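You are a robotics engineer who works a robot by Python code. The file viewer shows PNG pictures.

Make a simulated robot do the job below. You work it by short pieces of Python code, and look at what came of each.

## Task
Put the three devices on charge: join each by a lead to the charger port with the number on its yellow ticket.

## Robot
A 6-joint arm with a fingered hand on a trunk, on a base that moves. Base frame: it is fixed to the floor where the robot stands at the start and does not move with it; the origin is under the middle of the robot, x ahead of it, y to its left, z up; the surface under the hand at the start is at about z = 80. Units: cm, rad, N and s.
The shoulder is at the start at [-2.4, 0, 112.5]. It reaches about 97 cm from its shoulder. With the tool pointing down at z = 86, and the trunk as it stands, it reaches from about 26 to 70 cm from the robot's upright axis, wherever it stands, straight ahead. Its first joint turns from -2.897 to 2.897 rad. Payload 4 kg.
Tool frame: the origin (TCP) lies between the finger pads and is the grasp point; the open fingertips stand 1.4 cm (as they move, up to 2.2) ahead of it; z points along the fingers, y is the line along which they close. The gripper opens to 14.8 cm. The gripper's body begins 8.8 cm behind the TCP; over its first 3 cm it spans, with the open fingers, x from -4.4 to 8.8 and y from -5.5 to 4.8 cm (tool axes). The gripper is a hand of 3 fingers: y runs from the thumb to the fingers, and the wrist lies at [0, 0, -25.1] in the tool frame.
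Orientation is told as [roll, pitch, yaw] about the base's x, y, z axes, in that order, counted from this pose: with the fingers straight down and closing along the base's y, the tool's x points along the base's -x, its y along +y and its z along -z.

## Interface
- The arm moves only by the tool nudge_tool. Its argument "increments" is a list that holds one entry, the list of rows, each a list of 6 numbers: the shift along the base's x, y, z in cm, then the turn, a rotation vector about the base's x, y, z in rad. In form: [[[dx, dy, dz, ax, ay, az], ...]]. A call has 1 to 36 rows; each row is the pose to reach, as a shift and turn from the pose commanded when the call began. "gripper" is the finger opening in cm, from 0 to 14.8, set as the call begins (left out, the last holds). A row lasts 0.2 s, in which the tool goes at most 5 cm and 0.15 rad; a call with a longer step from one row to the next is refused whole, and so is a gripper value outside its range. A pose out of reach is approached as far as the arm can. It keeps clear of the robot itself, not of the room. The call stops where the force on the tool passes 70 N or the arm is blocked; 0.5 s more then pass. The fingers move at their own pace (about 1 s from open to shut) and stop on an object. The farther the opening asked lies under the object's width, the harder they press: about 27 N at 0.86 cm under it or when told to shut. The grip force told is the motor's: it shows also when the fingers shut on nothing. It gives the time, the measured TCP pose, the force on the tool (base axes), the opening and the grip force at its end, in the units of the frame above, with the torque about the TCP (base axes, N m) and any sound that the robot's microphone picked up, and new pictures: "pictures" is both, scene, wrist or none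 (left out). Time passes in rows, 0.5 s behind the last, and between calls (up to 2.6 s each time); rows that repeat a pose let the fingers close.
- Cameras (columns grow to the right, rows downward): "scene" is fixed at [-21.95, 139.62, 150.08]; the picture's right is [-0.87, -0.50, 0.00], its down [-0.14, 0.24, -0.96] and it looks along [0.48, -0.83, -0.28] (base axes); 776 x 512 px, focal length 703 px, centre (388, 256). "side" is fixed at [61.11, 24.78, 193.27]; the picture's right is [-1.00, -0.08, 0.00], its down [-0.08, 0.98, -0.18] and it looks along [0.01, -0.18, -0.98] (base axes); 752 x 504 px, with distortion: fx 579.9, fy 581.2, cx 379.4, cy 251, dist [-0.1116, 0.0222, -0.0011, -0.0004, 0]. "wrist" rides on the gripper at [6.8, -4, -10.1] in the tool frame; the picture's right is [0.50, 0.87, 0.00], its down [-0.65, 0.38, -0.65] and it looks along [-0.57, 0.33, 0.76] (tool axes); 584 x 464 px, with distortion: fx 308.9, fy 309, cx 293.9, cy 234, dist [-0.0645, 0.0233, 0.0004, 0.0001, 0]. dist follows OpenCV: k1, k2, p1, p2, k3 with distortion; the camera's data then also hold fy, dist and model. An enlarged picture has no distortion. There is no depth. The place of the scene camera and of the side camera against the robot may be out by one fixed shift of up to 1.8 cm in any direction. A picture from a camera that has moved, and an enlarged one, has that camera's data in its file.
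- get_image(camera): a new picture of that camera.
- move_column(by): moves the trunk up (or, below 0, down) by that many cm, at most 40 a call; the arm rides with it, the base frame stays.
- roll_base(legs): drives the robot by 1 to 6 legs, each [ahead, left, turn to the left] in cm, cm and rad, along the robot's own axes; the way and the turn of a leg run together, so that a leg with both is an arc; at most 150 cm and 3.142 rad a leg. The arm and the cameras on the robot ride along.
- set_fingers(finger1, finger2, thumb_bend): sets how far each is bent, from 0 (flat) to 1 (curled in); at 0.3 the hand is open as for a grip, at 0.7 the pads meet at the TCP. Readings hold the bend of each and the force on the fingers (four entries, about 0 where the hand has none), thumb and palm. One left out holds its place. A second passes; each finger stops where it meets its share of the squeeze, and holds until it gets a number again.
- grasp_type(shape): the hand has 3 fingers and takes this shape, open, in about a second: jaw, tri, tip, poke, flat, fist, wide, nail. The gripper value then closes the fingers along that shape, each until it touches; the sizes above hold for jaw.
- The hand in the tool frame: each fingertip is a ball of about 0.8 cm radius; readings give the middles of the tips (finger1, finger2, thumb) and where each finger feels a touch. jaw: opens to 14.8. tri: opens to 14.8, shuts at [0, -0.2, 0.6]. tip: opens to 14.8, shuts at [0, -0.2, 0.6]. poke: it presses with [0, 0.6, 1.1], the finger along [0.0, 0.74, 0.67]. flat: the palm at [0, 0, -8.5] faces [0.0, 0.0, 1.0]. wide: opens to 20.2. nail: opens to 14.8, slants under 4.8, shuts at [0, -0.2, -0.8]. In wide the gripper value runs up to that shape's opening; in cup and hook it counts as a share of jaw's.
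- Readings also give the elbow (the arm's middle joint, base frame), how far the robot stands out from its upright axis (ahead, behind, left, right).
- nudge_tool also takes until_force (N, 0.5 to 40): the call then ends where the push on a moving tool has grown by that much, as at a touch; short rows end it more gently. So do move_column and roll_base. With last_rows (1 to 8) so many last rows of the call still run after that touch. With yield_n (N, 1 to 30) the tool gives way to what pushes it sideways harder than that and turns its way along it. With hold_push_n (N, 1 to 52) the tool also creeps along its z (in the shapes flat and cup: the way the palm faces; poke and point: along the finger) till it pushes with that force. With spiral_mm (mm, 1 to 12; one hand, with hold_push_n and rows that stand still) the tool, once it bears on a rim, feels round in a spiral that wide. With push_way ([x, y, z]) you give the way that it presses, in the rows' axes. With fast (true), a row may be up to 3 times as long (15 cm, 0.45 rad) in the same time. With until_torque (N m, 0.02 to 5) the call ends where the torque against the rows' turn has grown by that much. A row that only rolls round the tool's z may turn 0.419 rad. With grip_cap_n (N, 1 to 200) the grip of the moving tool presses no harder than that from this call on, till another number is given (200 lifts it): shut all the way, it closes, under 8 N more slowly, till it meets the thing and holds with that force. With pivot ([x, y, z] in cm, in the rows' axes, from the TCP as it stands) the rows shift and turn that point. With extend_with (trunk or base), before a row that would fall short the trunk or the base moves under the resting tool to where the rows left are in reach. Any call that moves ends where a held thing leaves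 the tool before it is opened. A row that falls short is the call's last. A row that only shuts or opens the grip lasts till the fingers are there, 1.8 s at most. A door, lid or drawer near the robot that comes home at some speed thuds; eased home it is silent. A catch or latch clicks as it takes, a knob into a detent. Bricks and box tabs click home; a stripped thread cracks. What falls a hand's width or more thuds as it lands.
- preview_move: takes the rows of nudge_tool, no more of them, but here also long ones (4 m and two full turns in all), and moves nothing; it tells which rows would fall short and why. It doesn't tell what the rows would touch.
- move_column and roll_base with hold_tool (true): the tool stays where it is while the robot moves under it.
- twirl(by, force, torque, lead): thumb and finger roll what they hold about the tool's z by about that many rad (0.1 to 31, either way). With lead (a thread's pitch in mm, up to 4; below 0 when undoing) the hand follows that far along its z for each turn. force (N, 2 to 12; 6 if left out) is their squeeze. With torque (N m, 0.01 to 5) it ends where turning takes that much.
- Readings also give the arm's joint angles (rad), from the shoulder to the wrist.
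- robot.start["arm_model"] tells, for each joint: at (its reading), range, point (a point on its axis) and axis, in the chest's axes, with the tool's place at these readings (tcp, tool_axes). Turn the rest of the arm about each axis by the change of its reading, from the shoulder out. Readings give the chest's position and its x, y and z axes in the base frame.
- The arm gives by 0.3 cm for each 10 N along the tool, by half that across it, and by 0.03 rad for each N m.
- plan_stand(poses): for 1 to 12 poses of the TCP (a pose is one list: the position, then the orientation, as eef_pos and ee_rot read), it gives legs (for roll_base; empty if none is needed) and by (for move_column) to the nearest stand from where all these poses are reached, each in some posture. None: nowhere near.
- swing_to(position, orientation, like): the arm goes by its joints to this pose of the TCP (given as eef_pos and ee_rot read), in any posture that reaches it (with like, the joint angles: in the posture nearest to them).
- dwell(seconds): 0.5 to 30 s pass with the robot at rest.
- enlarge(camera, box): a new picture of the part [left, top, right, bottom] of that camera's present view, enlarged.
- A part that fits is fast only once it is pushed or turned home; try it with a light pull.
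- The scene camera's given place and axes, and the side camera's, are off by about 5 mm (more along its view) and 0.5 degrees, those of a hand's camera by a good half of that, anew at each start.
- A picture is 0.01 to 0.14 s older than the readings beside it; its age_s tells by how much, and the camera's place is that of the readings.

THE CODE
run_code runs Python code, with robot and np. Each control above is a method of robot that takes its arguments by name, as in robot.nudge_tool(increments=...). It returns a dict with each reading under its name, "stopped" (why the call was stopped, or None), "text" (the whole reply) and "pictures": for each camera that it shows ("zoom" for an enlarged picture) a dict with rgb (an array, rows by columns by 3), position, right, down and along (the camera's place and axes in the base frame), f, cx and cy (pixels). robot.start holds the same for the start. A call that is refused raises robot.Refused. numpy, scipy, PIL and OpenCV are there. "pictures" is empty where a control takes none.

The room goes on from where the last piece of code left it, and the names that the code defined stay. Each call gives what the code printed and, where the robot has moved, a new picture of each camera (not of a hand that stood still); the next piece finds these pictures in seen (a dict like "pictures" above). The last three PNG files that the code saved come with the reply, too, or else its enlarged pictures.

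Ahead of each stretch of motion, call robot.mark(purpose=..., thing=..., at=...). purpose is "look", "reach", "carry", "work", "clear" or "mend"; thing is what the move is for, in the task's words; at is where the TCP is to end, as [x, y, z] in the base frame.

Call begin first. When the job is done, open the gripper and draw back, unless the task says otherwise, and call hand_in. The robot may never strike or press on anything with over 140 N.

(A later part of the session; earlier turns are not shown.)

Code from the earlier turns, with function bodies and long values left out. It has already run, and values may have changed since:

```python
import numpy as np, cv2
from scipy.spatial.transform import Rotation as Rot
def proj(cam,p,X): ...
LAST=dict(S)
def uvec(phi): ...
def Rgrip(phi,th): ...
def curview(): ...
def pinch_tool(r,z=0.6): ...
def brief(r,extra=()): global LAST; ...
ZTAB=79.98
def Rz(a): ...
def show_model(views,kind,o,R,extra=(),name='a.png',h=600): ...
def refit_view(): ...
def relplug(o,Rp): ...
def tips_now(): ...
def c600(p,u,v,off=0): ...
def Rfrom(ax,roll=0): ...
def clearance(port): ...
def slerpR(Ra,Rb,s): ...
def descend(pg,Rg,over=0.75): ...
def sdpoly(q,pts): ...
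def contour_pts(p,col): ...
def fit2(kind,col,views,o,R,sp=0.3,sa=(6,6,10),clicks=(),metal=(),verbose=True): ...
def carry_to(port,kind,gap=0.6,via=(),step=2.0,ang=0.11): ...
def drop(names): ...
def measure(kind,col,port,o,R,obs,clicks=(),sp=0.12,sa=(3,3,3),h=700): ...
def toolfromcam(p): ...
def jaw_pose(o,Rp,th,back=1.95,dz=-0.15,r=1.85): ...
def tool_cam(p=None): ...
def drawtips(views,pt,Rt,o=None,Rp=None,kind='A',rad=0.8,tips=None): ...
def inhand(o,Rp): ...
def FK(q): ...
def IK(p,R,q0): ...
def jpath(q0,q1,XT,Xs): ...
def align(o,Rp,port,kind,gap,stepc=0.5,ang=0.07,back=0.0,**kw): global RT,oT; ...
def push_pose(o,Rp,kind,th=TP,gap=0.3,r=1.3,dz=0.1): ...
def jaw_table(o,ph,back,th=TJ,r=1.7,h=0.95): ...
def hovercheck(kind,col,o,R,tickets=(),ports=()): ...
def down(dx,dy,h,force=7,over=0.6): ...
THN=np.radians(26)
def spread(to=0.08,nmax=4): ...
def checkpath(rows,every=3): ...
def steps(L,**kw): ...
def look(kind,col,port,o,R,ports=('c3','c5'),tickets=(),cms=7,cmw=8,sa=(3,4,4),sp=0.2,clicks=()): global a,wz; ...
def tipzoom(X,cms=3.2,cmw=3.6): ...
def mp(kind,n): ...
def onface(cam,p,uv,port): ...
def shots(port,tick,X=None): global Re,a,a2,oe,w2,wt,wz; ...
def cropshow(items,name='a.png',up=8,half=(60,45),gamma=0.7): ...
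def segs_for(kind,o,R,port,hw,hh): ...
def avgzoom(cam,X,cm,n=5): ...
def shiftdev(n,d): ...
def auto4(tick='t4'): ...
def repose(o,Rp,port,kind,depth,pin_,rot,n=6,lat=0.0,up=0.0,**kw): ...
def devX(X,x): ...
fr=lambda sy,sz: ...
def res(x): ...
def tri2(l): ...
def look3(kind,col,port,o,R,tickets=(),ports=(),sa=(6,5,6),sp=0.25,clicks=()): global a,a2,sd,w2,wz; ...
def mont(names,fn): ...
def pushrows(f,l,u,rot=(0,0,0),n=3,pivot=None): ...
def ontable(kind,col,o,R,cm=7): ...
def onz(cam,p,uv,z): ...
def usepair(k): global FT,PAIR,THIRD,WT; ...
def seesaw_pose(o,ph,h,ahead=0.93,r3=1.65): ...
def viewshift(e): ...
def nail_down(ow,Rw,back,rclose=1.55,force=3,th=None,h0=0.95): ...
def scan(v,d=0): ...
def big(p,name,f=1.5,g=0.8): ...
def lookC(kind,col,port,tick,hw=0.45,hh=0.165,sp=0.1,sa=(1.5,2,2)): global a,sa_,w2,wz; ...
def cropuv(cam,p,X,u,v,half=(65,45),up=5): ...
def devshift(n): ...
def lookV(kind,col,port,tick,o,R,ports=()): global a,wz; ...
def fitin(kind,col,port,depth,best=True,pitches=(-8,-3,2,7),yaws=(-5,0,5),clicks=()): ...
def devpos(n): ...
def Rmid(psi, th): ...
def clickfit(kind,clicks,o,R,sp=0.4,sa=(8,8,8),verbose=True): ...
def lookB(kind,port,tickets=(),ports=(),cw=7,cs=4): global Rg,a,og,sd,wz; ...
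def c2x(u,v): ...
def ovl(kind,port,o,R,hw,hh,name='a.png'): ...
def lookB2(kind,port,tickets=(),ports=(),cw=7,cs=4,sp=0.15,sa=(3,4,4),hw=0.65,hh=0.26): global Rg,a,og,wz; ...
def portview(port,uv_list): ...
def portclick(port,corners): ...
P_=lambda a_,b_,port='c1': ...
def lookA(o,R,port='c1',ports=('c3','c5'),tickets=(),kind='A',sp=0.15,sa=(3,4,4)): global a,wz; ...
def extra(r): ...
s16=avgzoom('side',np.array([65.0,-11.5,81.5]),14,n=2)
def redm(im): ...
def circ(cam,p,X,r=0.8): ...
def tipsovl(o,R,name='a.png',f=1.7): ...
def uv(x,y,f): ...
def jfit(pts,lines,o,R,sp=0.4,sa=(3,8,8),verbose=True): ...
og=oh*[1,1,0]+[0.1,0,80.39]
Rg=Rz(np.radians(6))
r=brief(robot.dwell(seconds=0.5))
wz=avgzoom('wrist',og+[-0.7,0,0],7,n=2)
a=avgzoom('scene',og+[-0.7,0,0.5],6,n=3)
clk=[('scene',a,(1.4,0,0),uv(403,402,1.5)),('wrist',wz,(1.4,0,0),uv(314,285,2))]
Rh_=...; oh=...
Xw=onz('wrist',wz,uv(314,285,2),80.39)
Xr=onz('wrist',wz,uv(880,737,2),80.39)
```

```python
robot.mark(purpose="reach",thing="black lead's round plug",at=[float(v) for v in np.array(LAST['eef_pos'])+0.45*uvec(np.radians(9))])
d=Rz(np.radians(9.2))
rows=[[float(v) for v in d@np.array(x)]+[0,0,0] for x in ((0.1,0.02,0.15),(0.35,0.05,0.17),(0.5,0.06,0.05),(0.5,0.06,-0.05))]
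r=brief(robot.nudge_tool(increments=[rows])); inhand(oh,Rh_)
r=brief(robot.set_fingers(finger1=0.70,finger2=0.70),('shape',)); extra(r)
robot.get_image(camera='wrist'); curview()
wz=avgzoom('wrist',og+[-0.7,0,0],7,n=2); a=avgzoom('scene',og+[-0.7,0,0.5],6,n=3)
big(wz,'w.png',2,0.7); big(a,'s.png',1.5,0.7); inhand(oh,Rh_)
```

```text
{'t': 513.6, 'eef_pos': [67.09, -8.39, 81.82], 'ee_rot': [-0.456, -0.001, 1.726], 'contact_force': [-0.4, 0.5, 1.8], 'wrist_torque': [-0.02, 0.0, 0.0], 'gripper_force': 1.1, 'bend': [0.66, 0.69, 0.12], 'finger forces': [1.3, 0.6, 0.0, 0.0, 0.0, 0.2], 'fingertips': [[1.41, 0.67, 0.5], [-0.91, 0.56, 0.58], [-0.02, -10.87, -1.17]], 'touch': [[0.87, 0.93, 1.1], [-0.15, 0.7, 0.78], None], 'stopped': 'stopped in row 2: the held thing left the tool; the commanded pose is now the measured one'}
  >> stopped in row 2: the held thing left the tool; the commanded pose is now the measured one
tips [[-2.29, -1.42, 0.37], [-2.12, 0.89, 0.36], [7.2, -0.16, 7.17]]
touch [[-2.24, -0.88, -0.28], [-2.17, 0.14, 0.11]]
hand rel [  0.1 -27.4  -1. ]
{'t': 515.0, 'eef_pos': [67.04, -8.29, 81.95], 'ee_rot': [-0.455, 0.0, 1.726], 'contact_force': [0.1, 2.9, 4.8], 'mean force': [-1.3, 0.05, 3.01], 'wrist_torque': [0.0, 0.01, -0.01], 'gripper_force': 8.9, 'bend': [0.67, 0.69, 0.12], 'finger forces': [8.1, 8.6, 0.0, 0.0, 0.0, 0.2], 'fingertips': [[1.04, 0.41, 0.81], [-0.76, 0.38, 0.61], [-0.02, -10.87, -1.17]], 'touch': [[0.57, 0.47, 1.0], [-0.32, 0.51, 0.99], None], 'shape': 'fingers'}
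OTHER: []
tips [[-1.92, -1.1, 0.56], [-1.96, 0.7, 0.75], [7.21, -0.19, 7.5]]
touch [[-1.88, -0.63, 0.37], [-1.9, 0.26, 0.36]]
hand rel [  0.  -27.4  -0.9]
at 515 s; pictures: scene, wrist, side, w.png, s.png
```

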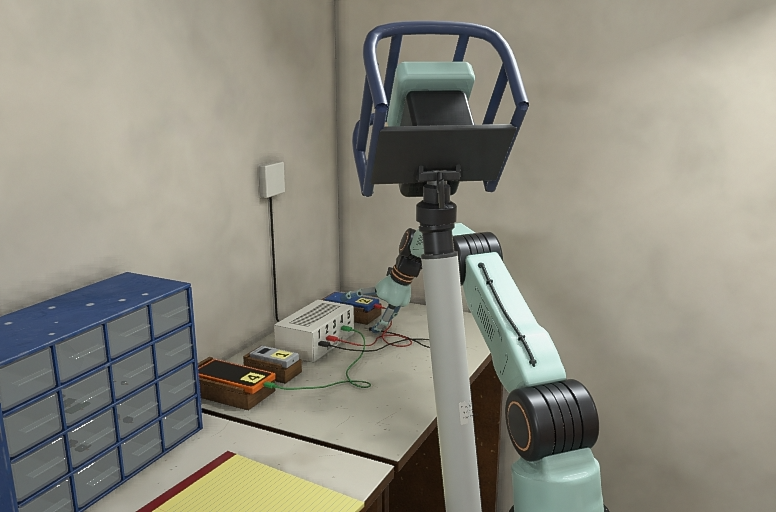

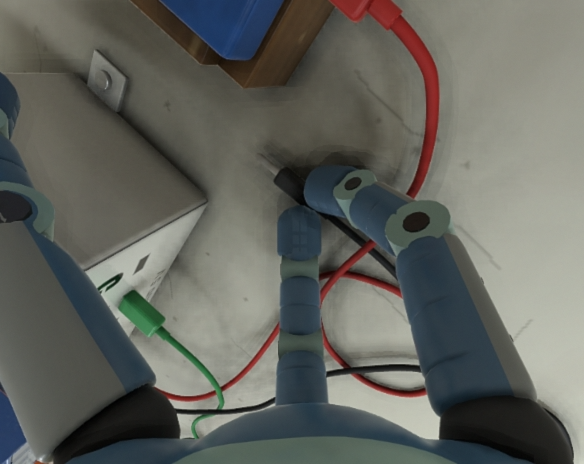

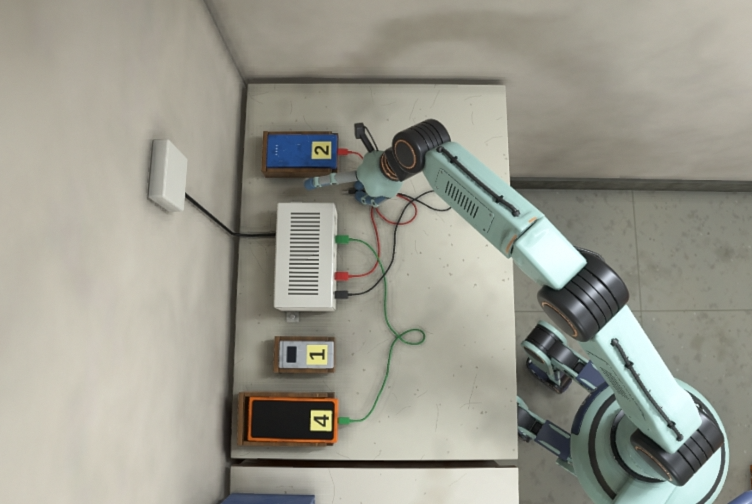

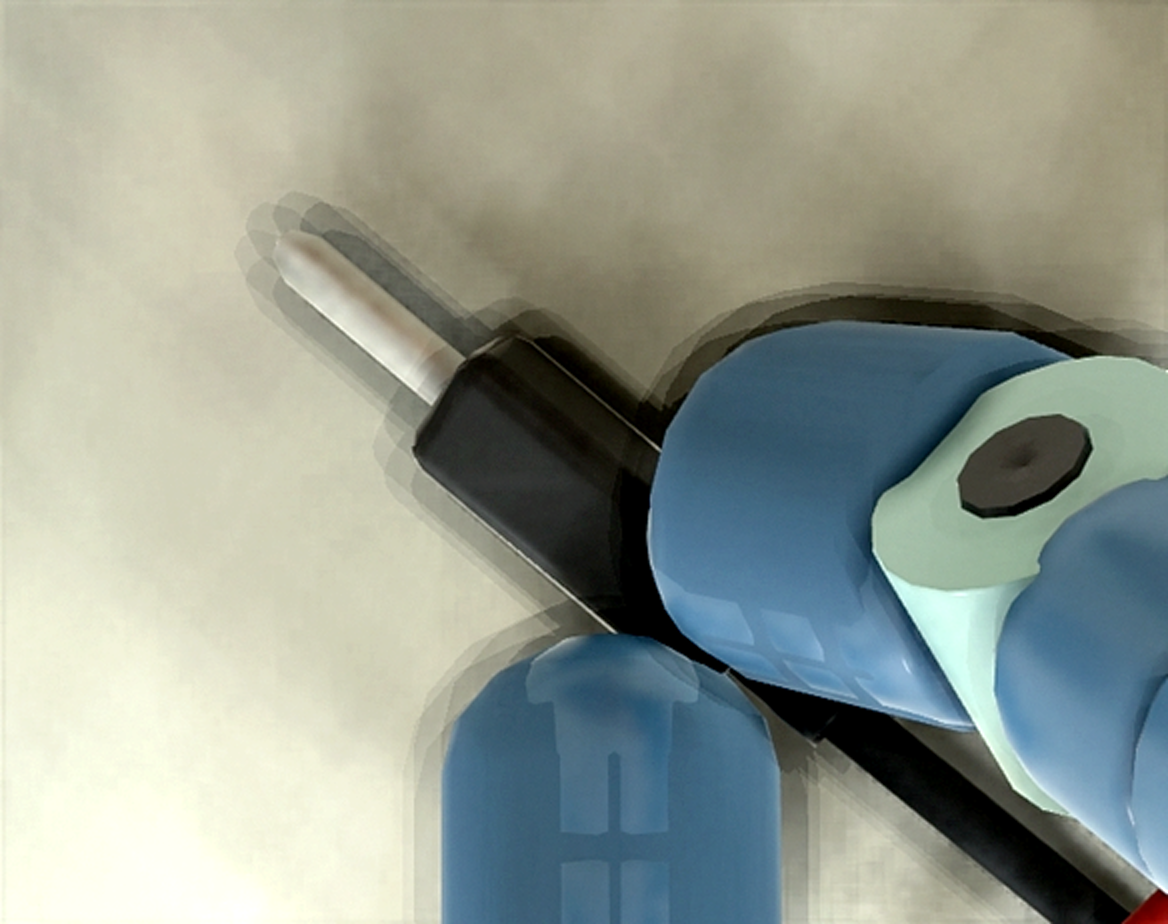

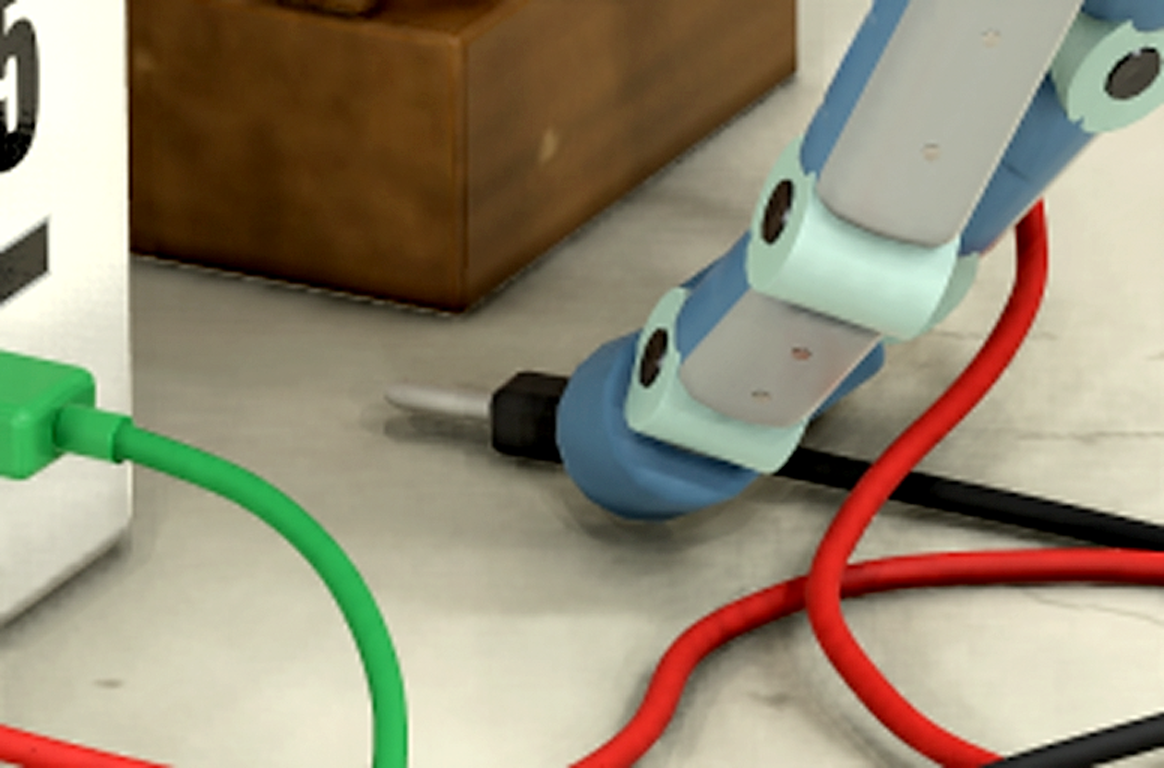

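```python
robot.mark(purpose="mend",thing="black lead's round plug",at=[67.9,-8.2,80.6])
r=brief(robot.set_fingers(finger1=0.63,finger2=0.63,thumb_bend=0.62),('shape','gripper_width')); extra(r)
robot.get_image(camera='wrist'); curview()
wz=avgzoom('wrist',og+[-0.7,0,0],7,n=2); a=avgzoom('scene',og+[-0.7,0,0.5],6,n=3)
big(wz,'w.png',2,0.7); big(a,'s.png',1.5,0.7); inhand(oh,Rh_)
```

```text
{'t': 516.3, 'eef_pos': [66.91, -8.43, 82.0], 'ee_rot': [-0.455, 0.0, 1.726], 'contact_force': [-1.2, 0.4, 6.4], 'mean force': [0.02, 0.9, 5.12], 'wrist_torque': [0.0, 0.03, 0.02], 'gripper_force': 3.2, 'bend': [0.65, 0.65, 0.62], 'finger forces': [3.7, 3.3, 0.0, 0.0, 0.1, 0.1], 'fingertips': [[1.33, 0.68, 0.95], [-1.45, 0.7, 0.79], [0.05, -2.61, 0.82]], 'touch': [[1.05, 1.09, 1.74], [-1.08, 1.15, 1.8], None], 'shape': 'fingers', 'gripper_width': 2.07}
OTHER: []
tips [[-2.17, -1.52, 0.36], [-2.22, 1.26, 0.5], [0.71, -0.29, 1.99]]
touch [[-2.17, -1.24, -0.53], [-2.16, 0.89, -0.61]]
hand rel [  0.  -27.4  -0.9]
at 516 s; pictures: scene, wrist, side, w.png, s.png
```

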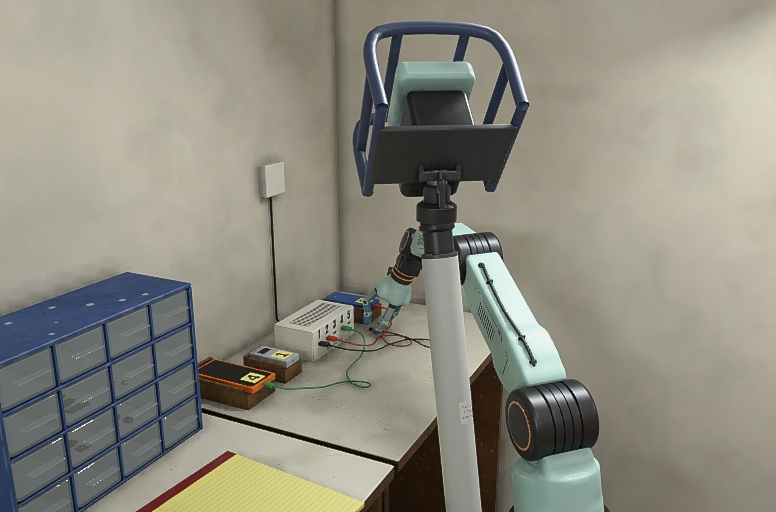

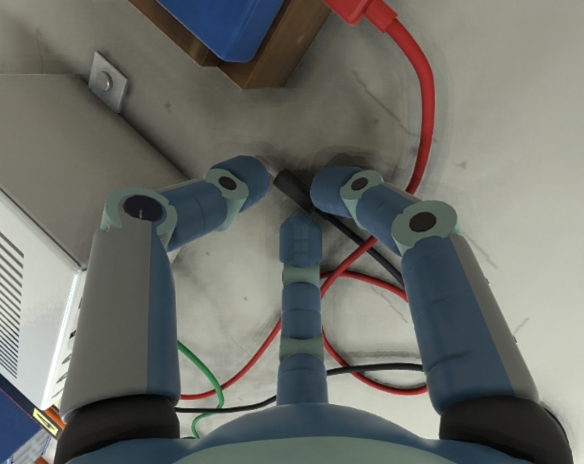

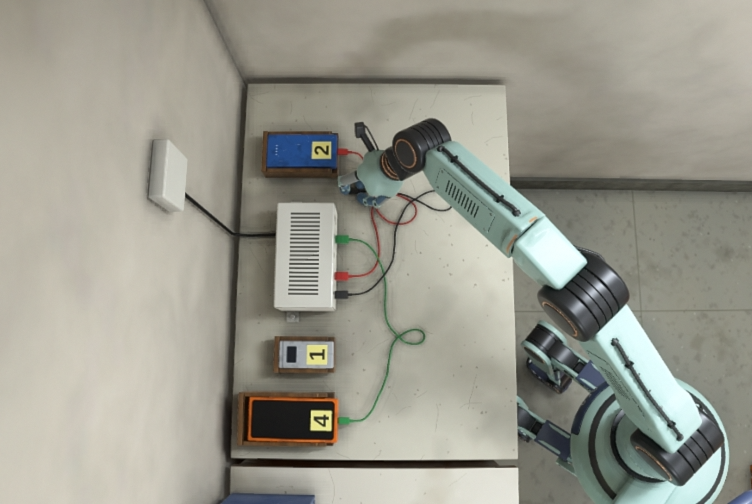

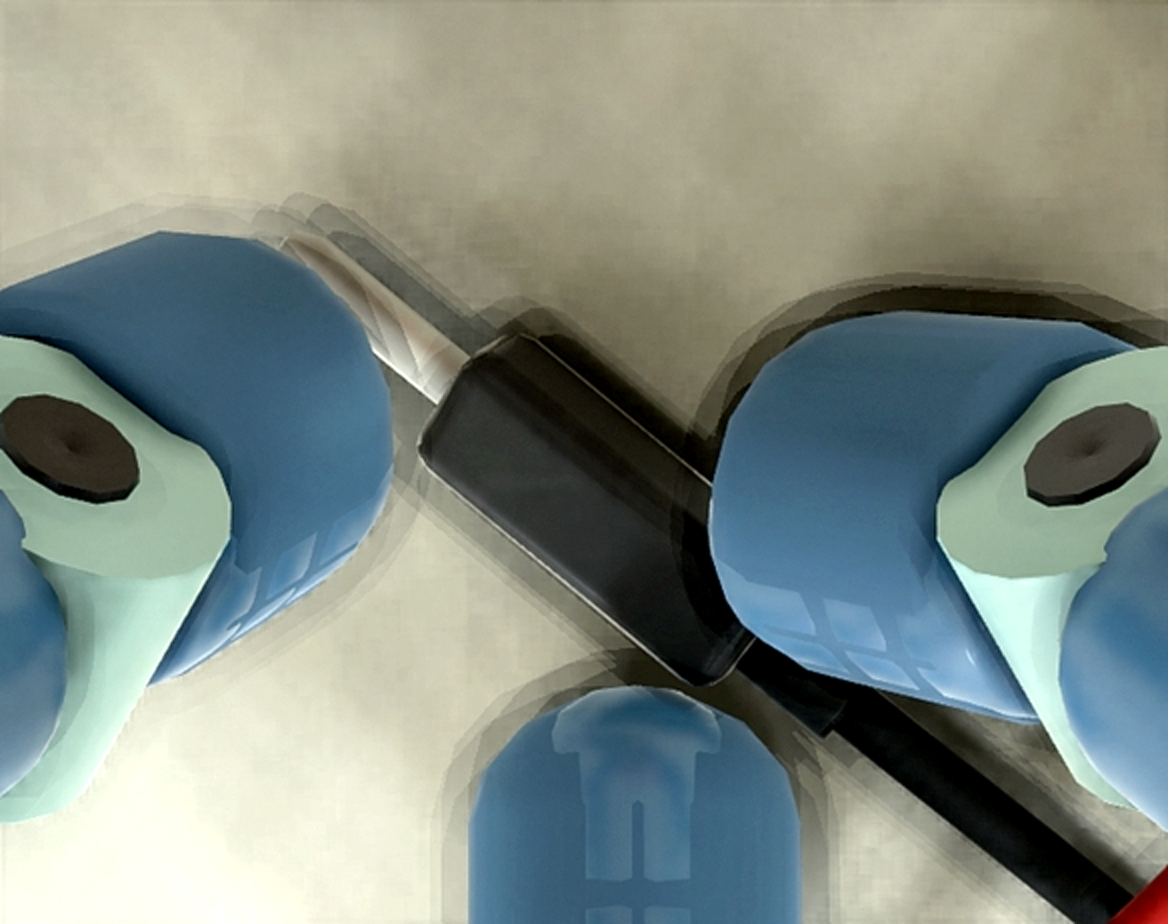

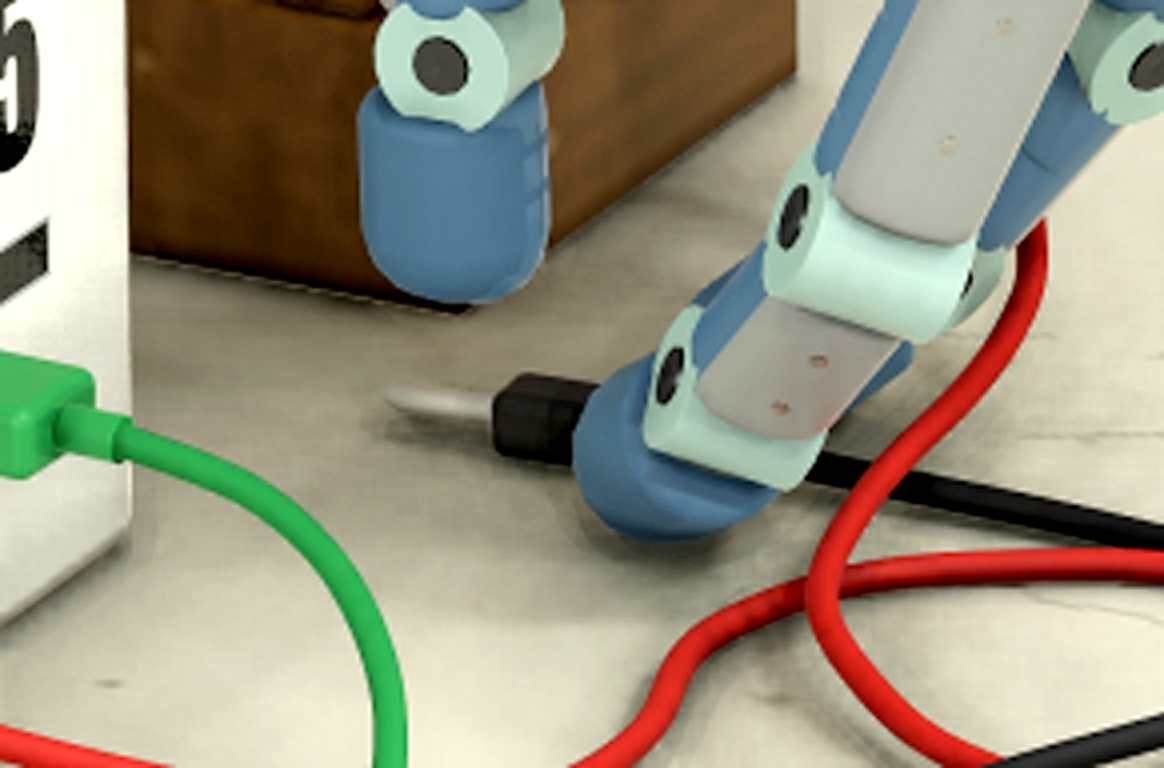

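```python
Xs=onz('scene',a,uv(386,399,1.5),80.39); Xw=onz('wrist',wz,uv(285,248,2),80.39); Xr=onz('wrist',wz,uv(850,707,2),80.39); print(Xs,Xw,Xr,np.degrees(np.arctan2(*(Xw-Xr)[[1,0]])))
ph=np.radians(9.0); ow=Xw-1.4*uvec(ph); Rw=Rz(ph); Rg=Rgrip(ph,THN)
t=ow-1.85*uvec(ph); t[2]=ZTAB+0.9
pg=t-Rg@pinch_tool(1.9,-0.8); p_,R_=tool_cam(); dd=pg+[0,0,0.75]-p_; print(dd)
zs=[0.3,0.45,0.45,0.42,0.35,0.25,0.1,-0.1,-0.3]; n=len(zs)
rows=[[float(dd[0]*s),float(dd[1]*s),z,0,0,0] for s,z in zip(np.linspace(0.05,0.95,n),zs)]+[[float(dd[0]),float(dd[1]),float(max(dd[2]+0.2,-0.5)),0,0,0]]
r=brief(robot.nudge_tool(increments=[rows],gripper=2.2),('shape','gripper_width')); extra(r)
robot.get_image(camera='wrist'); curview()
wz=avgzoom('wrist',ow+[-0.7,0,0],7,n=2); a=avgzoom('scene',ow+[-0.7,0,0.5],6,n=3)
show_model([('scene',a),('wrist',wz)],'J',ow,Rw,h=640); big(wz,'w.png',2,0.7); inhand(ow,Rw)
```

```text
[70.382 -7.814 80.39 ] [70.366 -7.796 80.39 ] [65.942 -8.447 80.39 ] 8.375377411812188
[ 1.512  0.415 -0.702]
{'t': 518.8, 'eef_pos': [68.63, -8.1, 81.23], 'ee_rot': [-0.453, -0.002, 1.727], 'contact_force': [0.6, 0.6, -0.2], 'wrist_torque': [0.0, 0.0, 0.02], 'gripper_force': 0.2, 'bend': [0.7, 0.7, 0.57], 'finger forces': [0.1, 0.1, 0.1, 0.0, 0.1, 0.0], 'fingertips': [[1.63, 0.93, -0.86], [-1.69, 0.94, -0.79], [0.08, -1.9, -0.77]], 'shape': 'nail', 'gripper_width': 2.33}
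OTHER: []
tips [[-1.74, -1.66, 1.18], [-1.71, 1.66, 1.12], [0.85, -0.11, 2.35]]
hand rel [  0.1 -26.   -0.1]
at 519 s; pictures: scene, wrist, side, a.png, w.png
```

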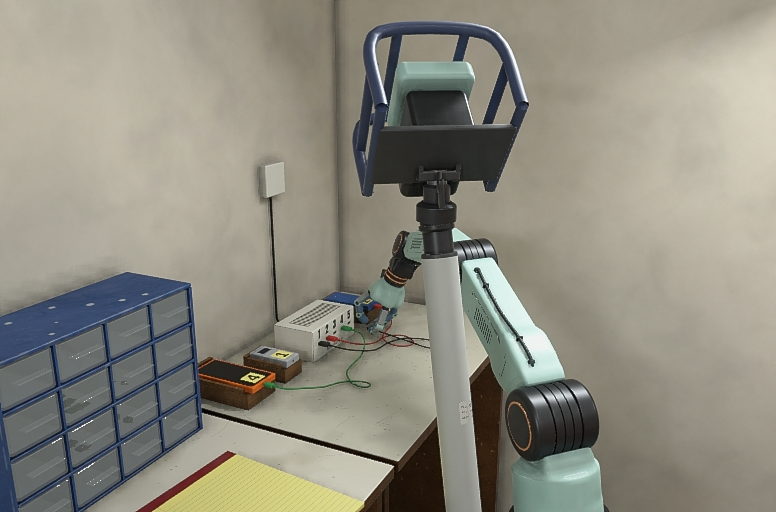

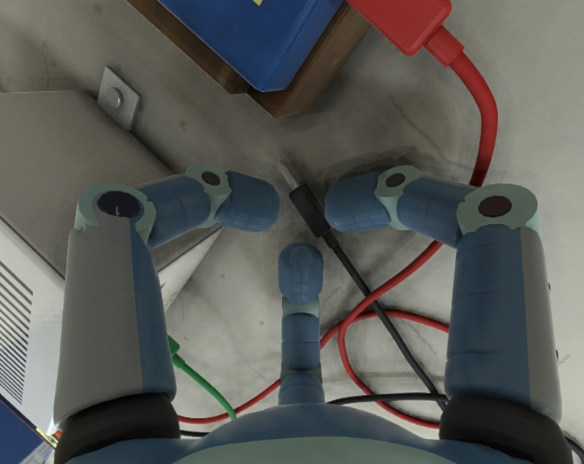

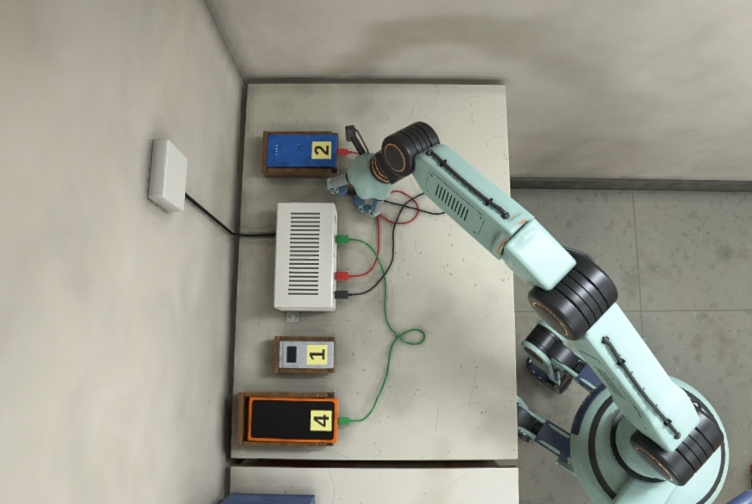

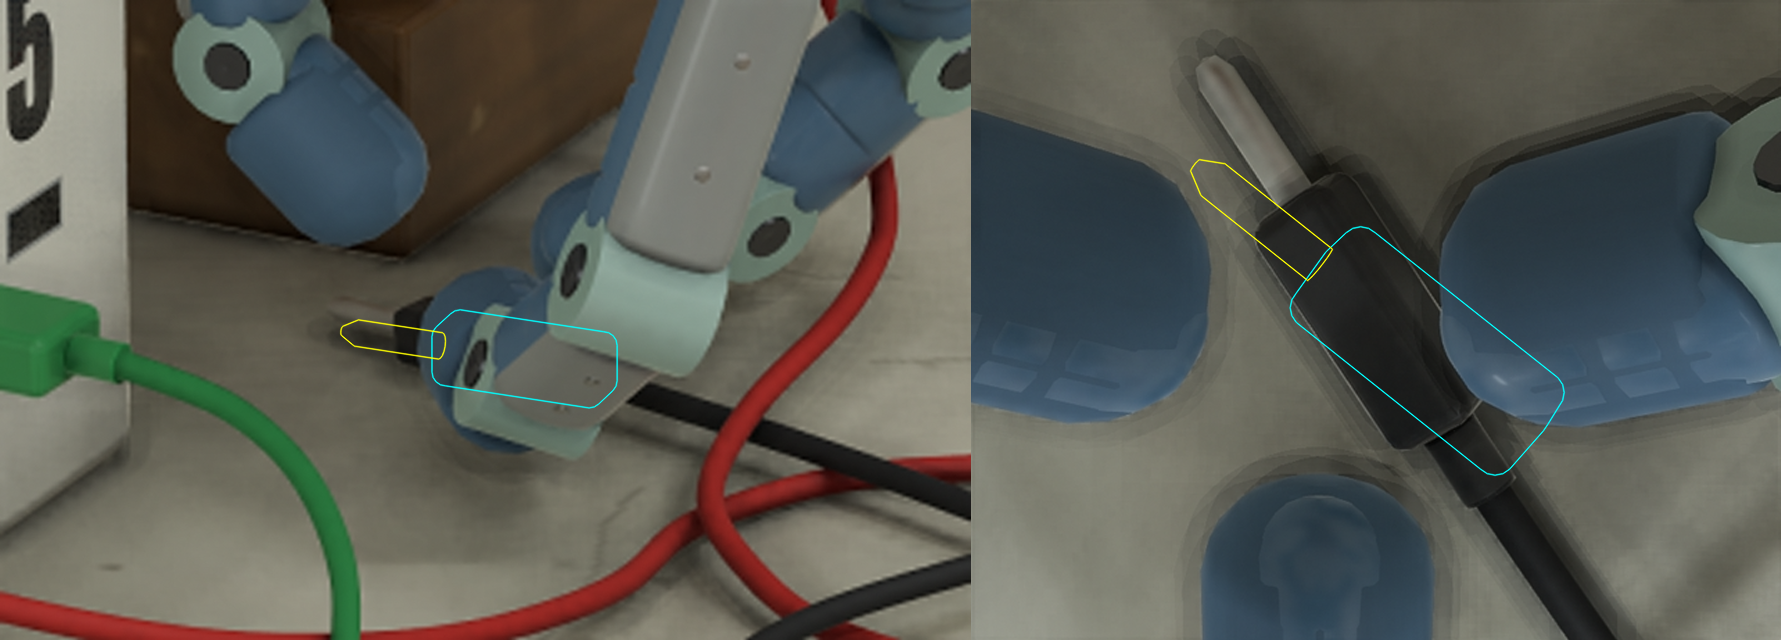

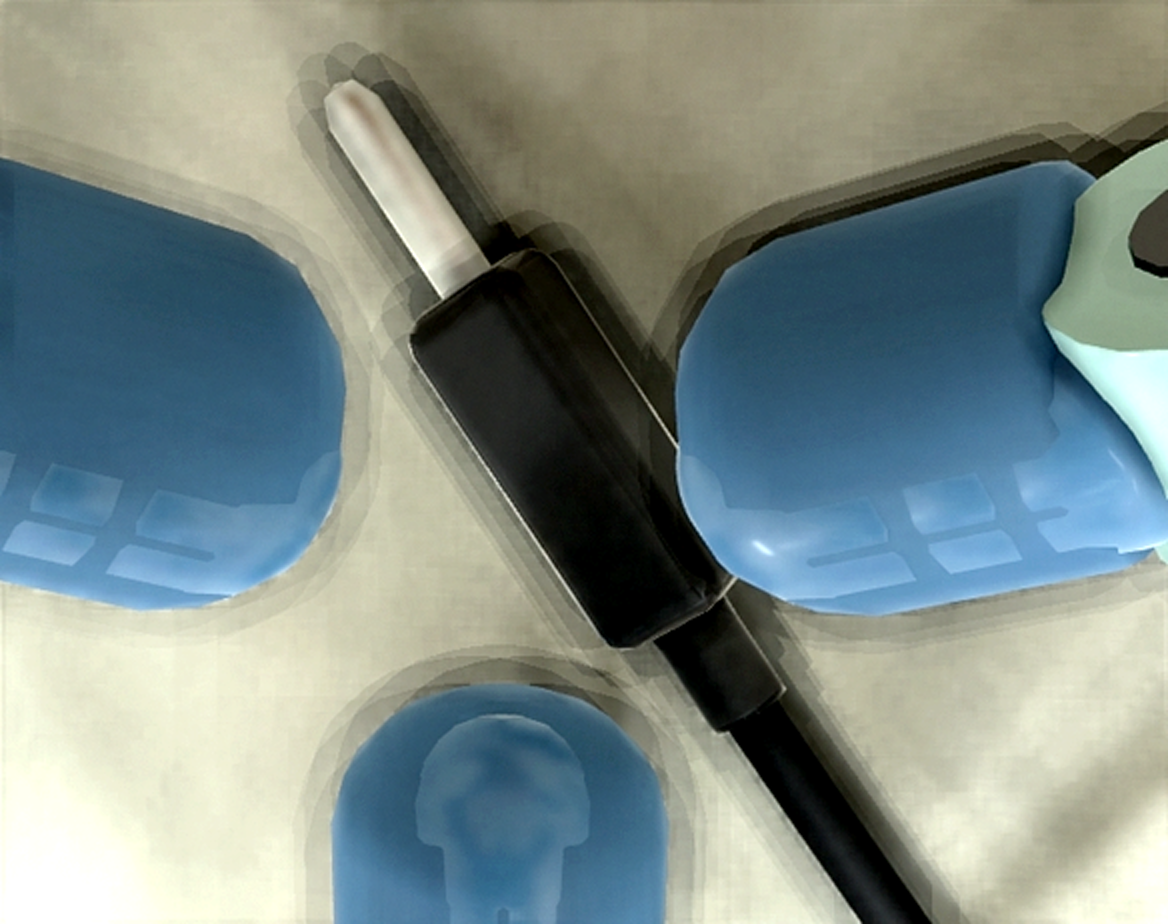

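```python
Xw=onz('wrist',wz,uv(341,91,2),80.39); Xr=onz('wrist',wz,uv(752,709,2),80.39); Xm=onz('wrist',wz,uv(465,279,2),80.39)
ph=np.arctan2(*(Xw-Xr)[[1,0]]); print(Xw,Xr,np.degrees(ph),np.degrees(np.arctan2(*(Xw-Xm)[[1,0]])),np.linalg.norm(Xw-Xr))
ow=Xw-1.38*uvec(ph); Rw=Rz(ph)
show_model([('scene',a),('wrist',wz)],'J',ow,Rw,h=640)
cc=tri2([('scene',a,uv(409,258,640/512)),('side',s16,proj('side',s16,np.array([71.5,-11.3,80]))[0])]); print('cradle corner',onz('scene',a,uv(409,258,640/512),ZTAB))
for d in (5,7,9.7): print(d,(ow-1.8*uvec(ph)+d*uvec(ph+np.radians(2)))[:2])
```

```text
[70.865 -8.575 80.39 ] [66.457 -7.692 80.39 ] -11.325379773267242 -11.577876505738766 4.4951598355987
cradle corner [ 71.492 -11.288  79.98 ]
5 [72.681 -8.76 ]
7 [74.654 -9.085]
9.7 [77.319 -9.522]
at 519 s; pictures: a.png
```

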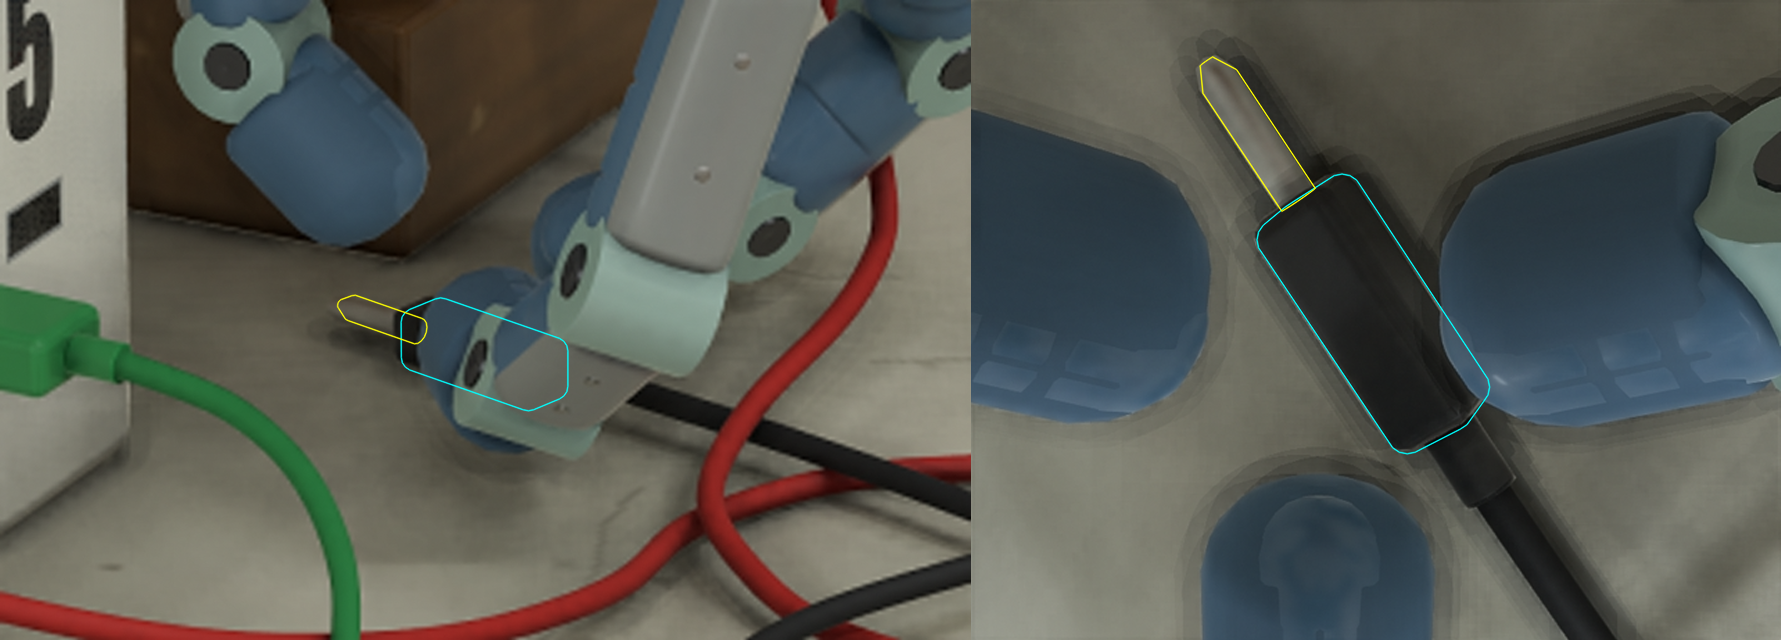

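```python
php=np.radians(-9.3); owp=ow-1.6*uvec(ph)+1.6*uvec(php)
p_,R_=tool_cam(); tips=np.array(LAST['fingertips'])[PAIR]; mid=tips.mean(0); r0=np.linalg.norm(tips[:,:2],axis=1).mean()
Rg=Rgrip(php,THN); t=owp-(1.6+0.5*(r0-1.3)*np.cos(THN))*uvec(php); t[2]=ZTAB+0.89
m0=p_+R_@mid; print(t-m0)
rows=[]; n=8
for i in range(1,n+1):
    s=i/n; s=(s*s*(3-2*s)+s)/2; R=slerpR(R_,Rg,s); m=m0+(t+[0,0,0.35]-m0)*[s,s,s*s]
    rows.append([float(v) for v in np.r_[m-R@mid-p_,Rot.from_matrix(R@R_.T).as_rotvec()]])
last=np.array(rows[-1]); rows+=[[float(v) for v in last-[0,0,0.13*i,0,0,0]] for i in range(1,8)]
robot.mark(purpose="reach",thing="black lead's round plug",at=[float(v) for v in t-Rg@mid])
r=brief(robot.nudge_tool(increments=[rows],until_force=4)); extra(r)
robot.get_image(camera='wrist'); curview()
wz=avgzoom('wrist',ow+[-0.9,0,0],7,n=2); a=avgzoom('scene',ow+[-0.9,0,0.5],6,n=3)
show_model([('scene',a),('wrist',wz)],'J',ow,Rw,h=640); big(wz,'w.png',2,0.7); inhand(ow,Rw)
```

```text
[ 0.394  0.336 -0.674]
{'t': 522.3, 'eef_pos': [68.86, -7.93, 80.55], 'ee_rot': [-0.452, 0.003, 1.409], 'contact_force': [0.4, -0.8, 3.4], 'wrist_torque': [-0.03, 0.07, 0.0], 'gripper_force': 0.1, 'bend': [0.7, 0.7, 0.57], 'finger forces': [1.3, 1.2, 0.0, 0.1, 0.0, 0.0], 'fingertips': [[1.54, 0.92, -0.78], [-1.62, 0.97, -0.8], [0.08, -1.9, -0.77]], 'touch': [[1.7, 1.57, -0.1], [-1.77, 1.52, -0.11], None], 'stopped': "stopped in row 15: the force on the tool changed by as much as was asked; the commanded pose now lies on the row's line, as far along as the tool got"}
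OTHER: [('stopped in row 15', "the force on the tool changed by as much as was asked; the commanded pose now lies on the row's line, as far along as the tool got")]
tips [[-1.91, -1.46, 0.51], [-2.08, 1.69, 0.5], [0.58, 0.09, 1.73]]
touch [[-2.19, -1.64, -0.38], [-2.28, 1.83, -0.36]]
hand rel [ -0.2 -25.9   2.1]
at 522 s; pictures: scene, wrist, side, a.png, w.png
```

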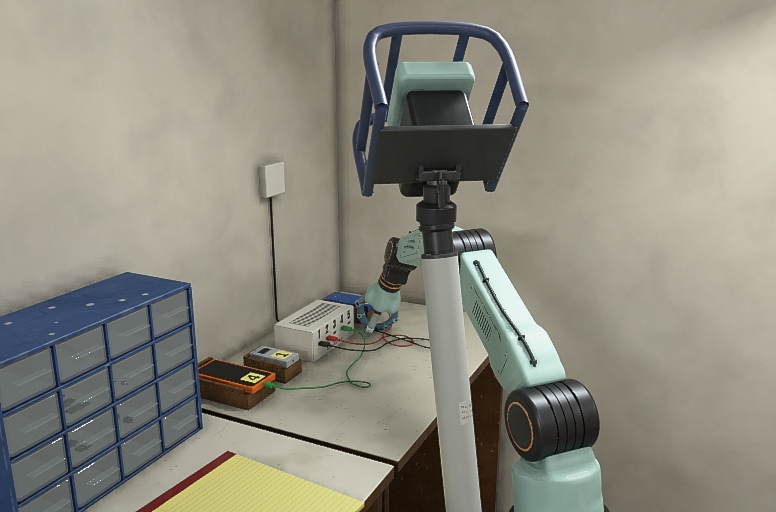

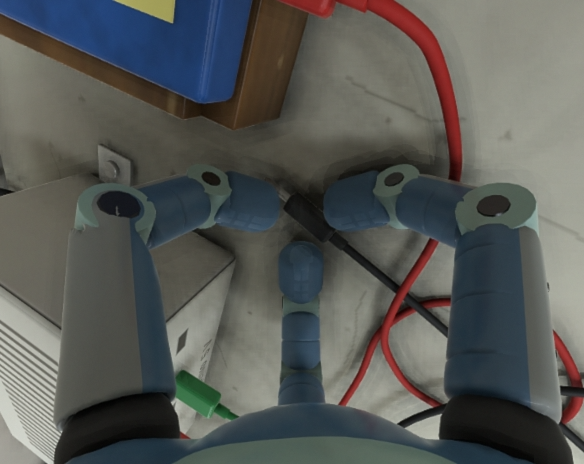

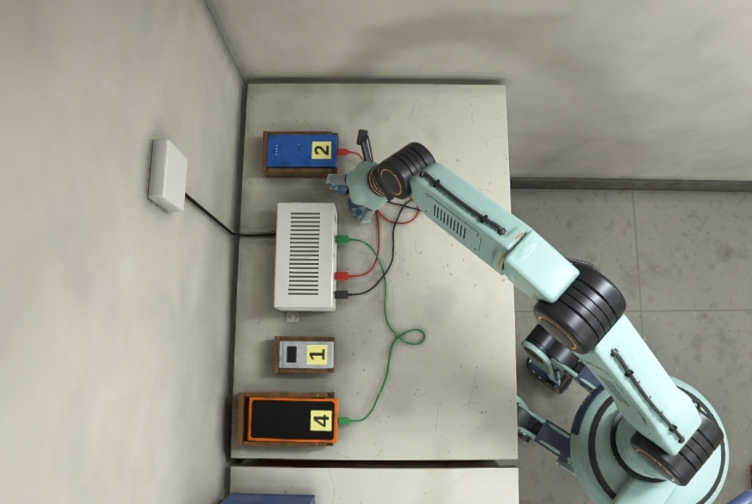

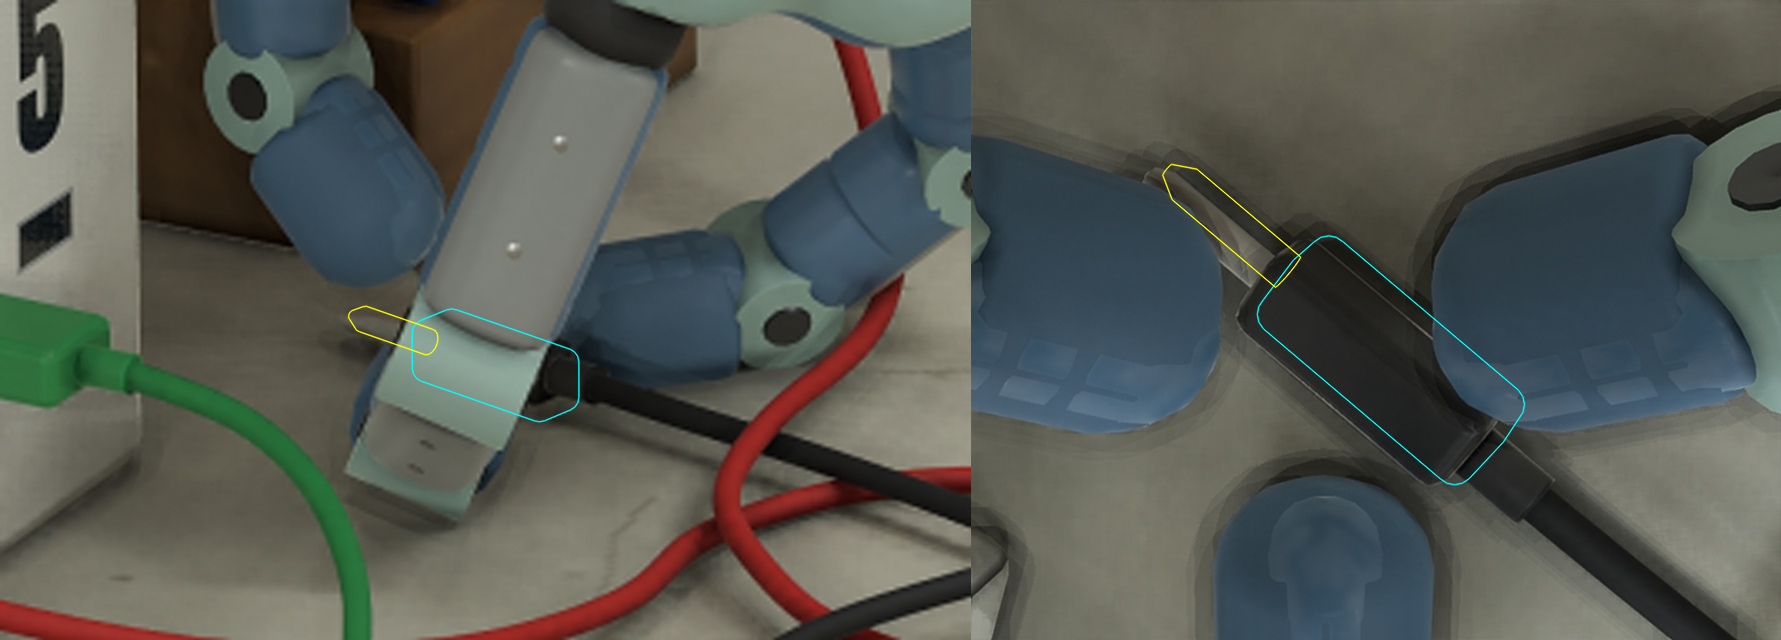

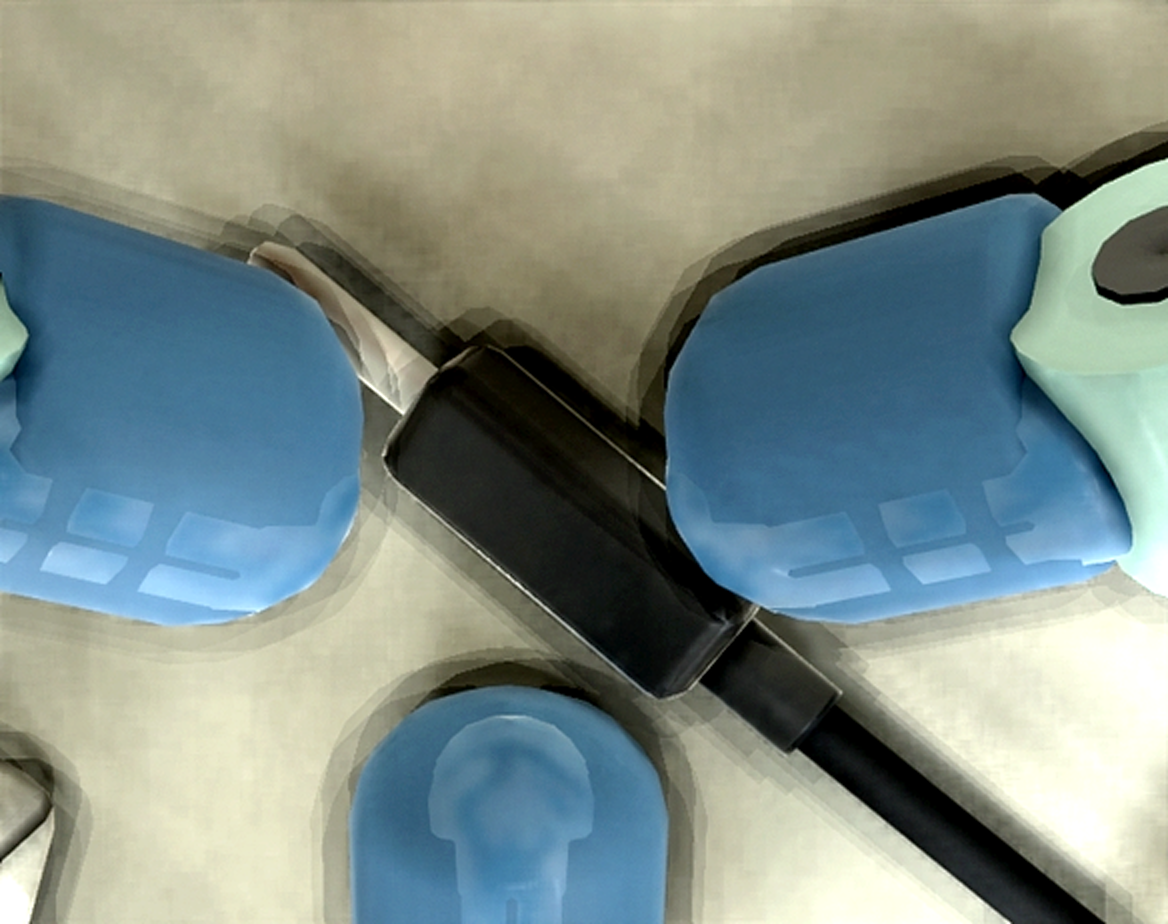

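```python
ow=ow+Rw@[0.17,0.12,0]
d=Rw@[0.32,0.0,-0.05]
r=brief(robot.nudge_tool(increments=[[[float(v) for v in d]+[0,0,0]]*4],gripper=0.95,grip_cap_n=7,hold_push_n=5.5,push_way=[0,0,-1]),('gripper_width',)); extra(r)
robot.get_image(camera='wrist'); curview()
wz=avgzoom('wrist',ow+[-0.9,0,0],7,n=2); a=avgzoom('scene',ow+[-0.9,0,0.5],6,n=3)
show_model([('scene',a),('wrist',wz)],'J',ow,Rw,h=640); big(wz,'w.png',2,0.7); inhand(ow,Rw)
```

```text
{'t': 523.6, 'eef_pos': [69.13, -8.06, 80.28], 'ee_rot': [-0.452, 0.003, 1.409], 'contact_force': [-0.5, 0.4, 3.7], 'mean force': [-0.3, 0.2, 1.88], 'wrist_torque': [0.02, 0.08, 0.01], 'gripper_force': 6.8, 'bend': [0.73, 0.73, 0.61], 'finger forces': [6.4, 5.6, 0.0, 0.1, 2.8, 0.0], 'fingertips': [[1.14, 0.48, -0.87], [-1.15, 0.52, -1.0], [0.06, -1.02, -1.11]], 'touch': [[0.56, 0.66, -0.38], [-0.46, 0.68, -0.29], [-0.05, -0.54, -0.41]], 'gripper_width': 1.2}
OTHER: []
tips [[-1.56, -1.18, 0.38], [-1.74, 1.11, 0.48], [-0.36, -0.05, 1.25]]
touch [[-1.53, -0.6, -0.14], [-1.55, 0.42, -0.23], [-0.49, 0.05, 0.41]]
hand rel [ -0.2 -25.9   2.1]
at 524 s; pictures: scene, wrist, side, a.png, w.png
```

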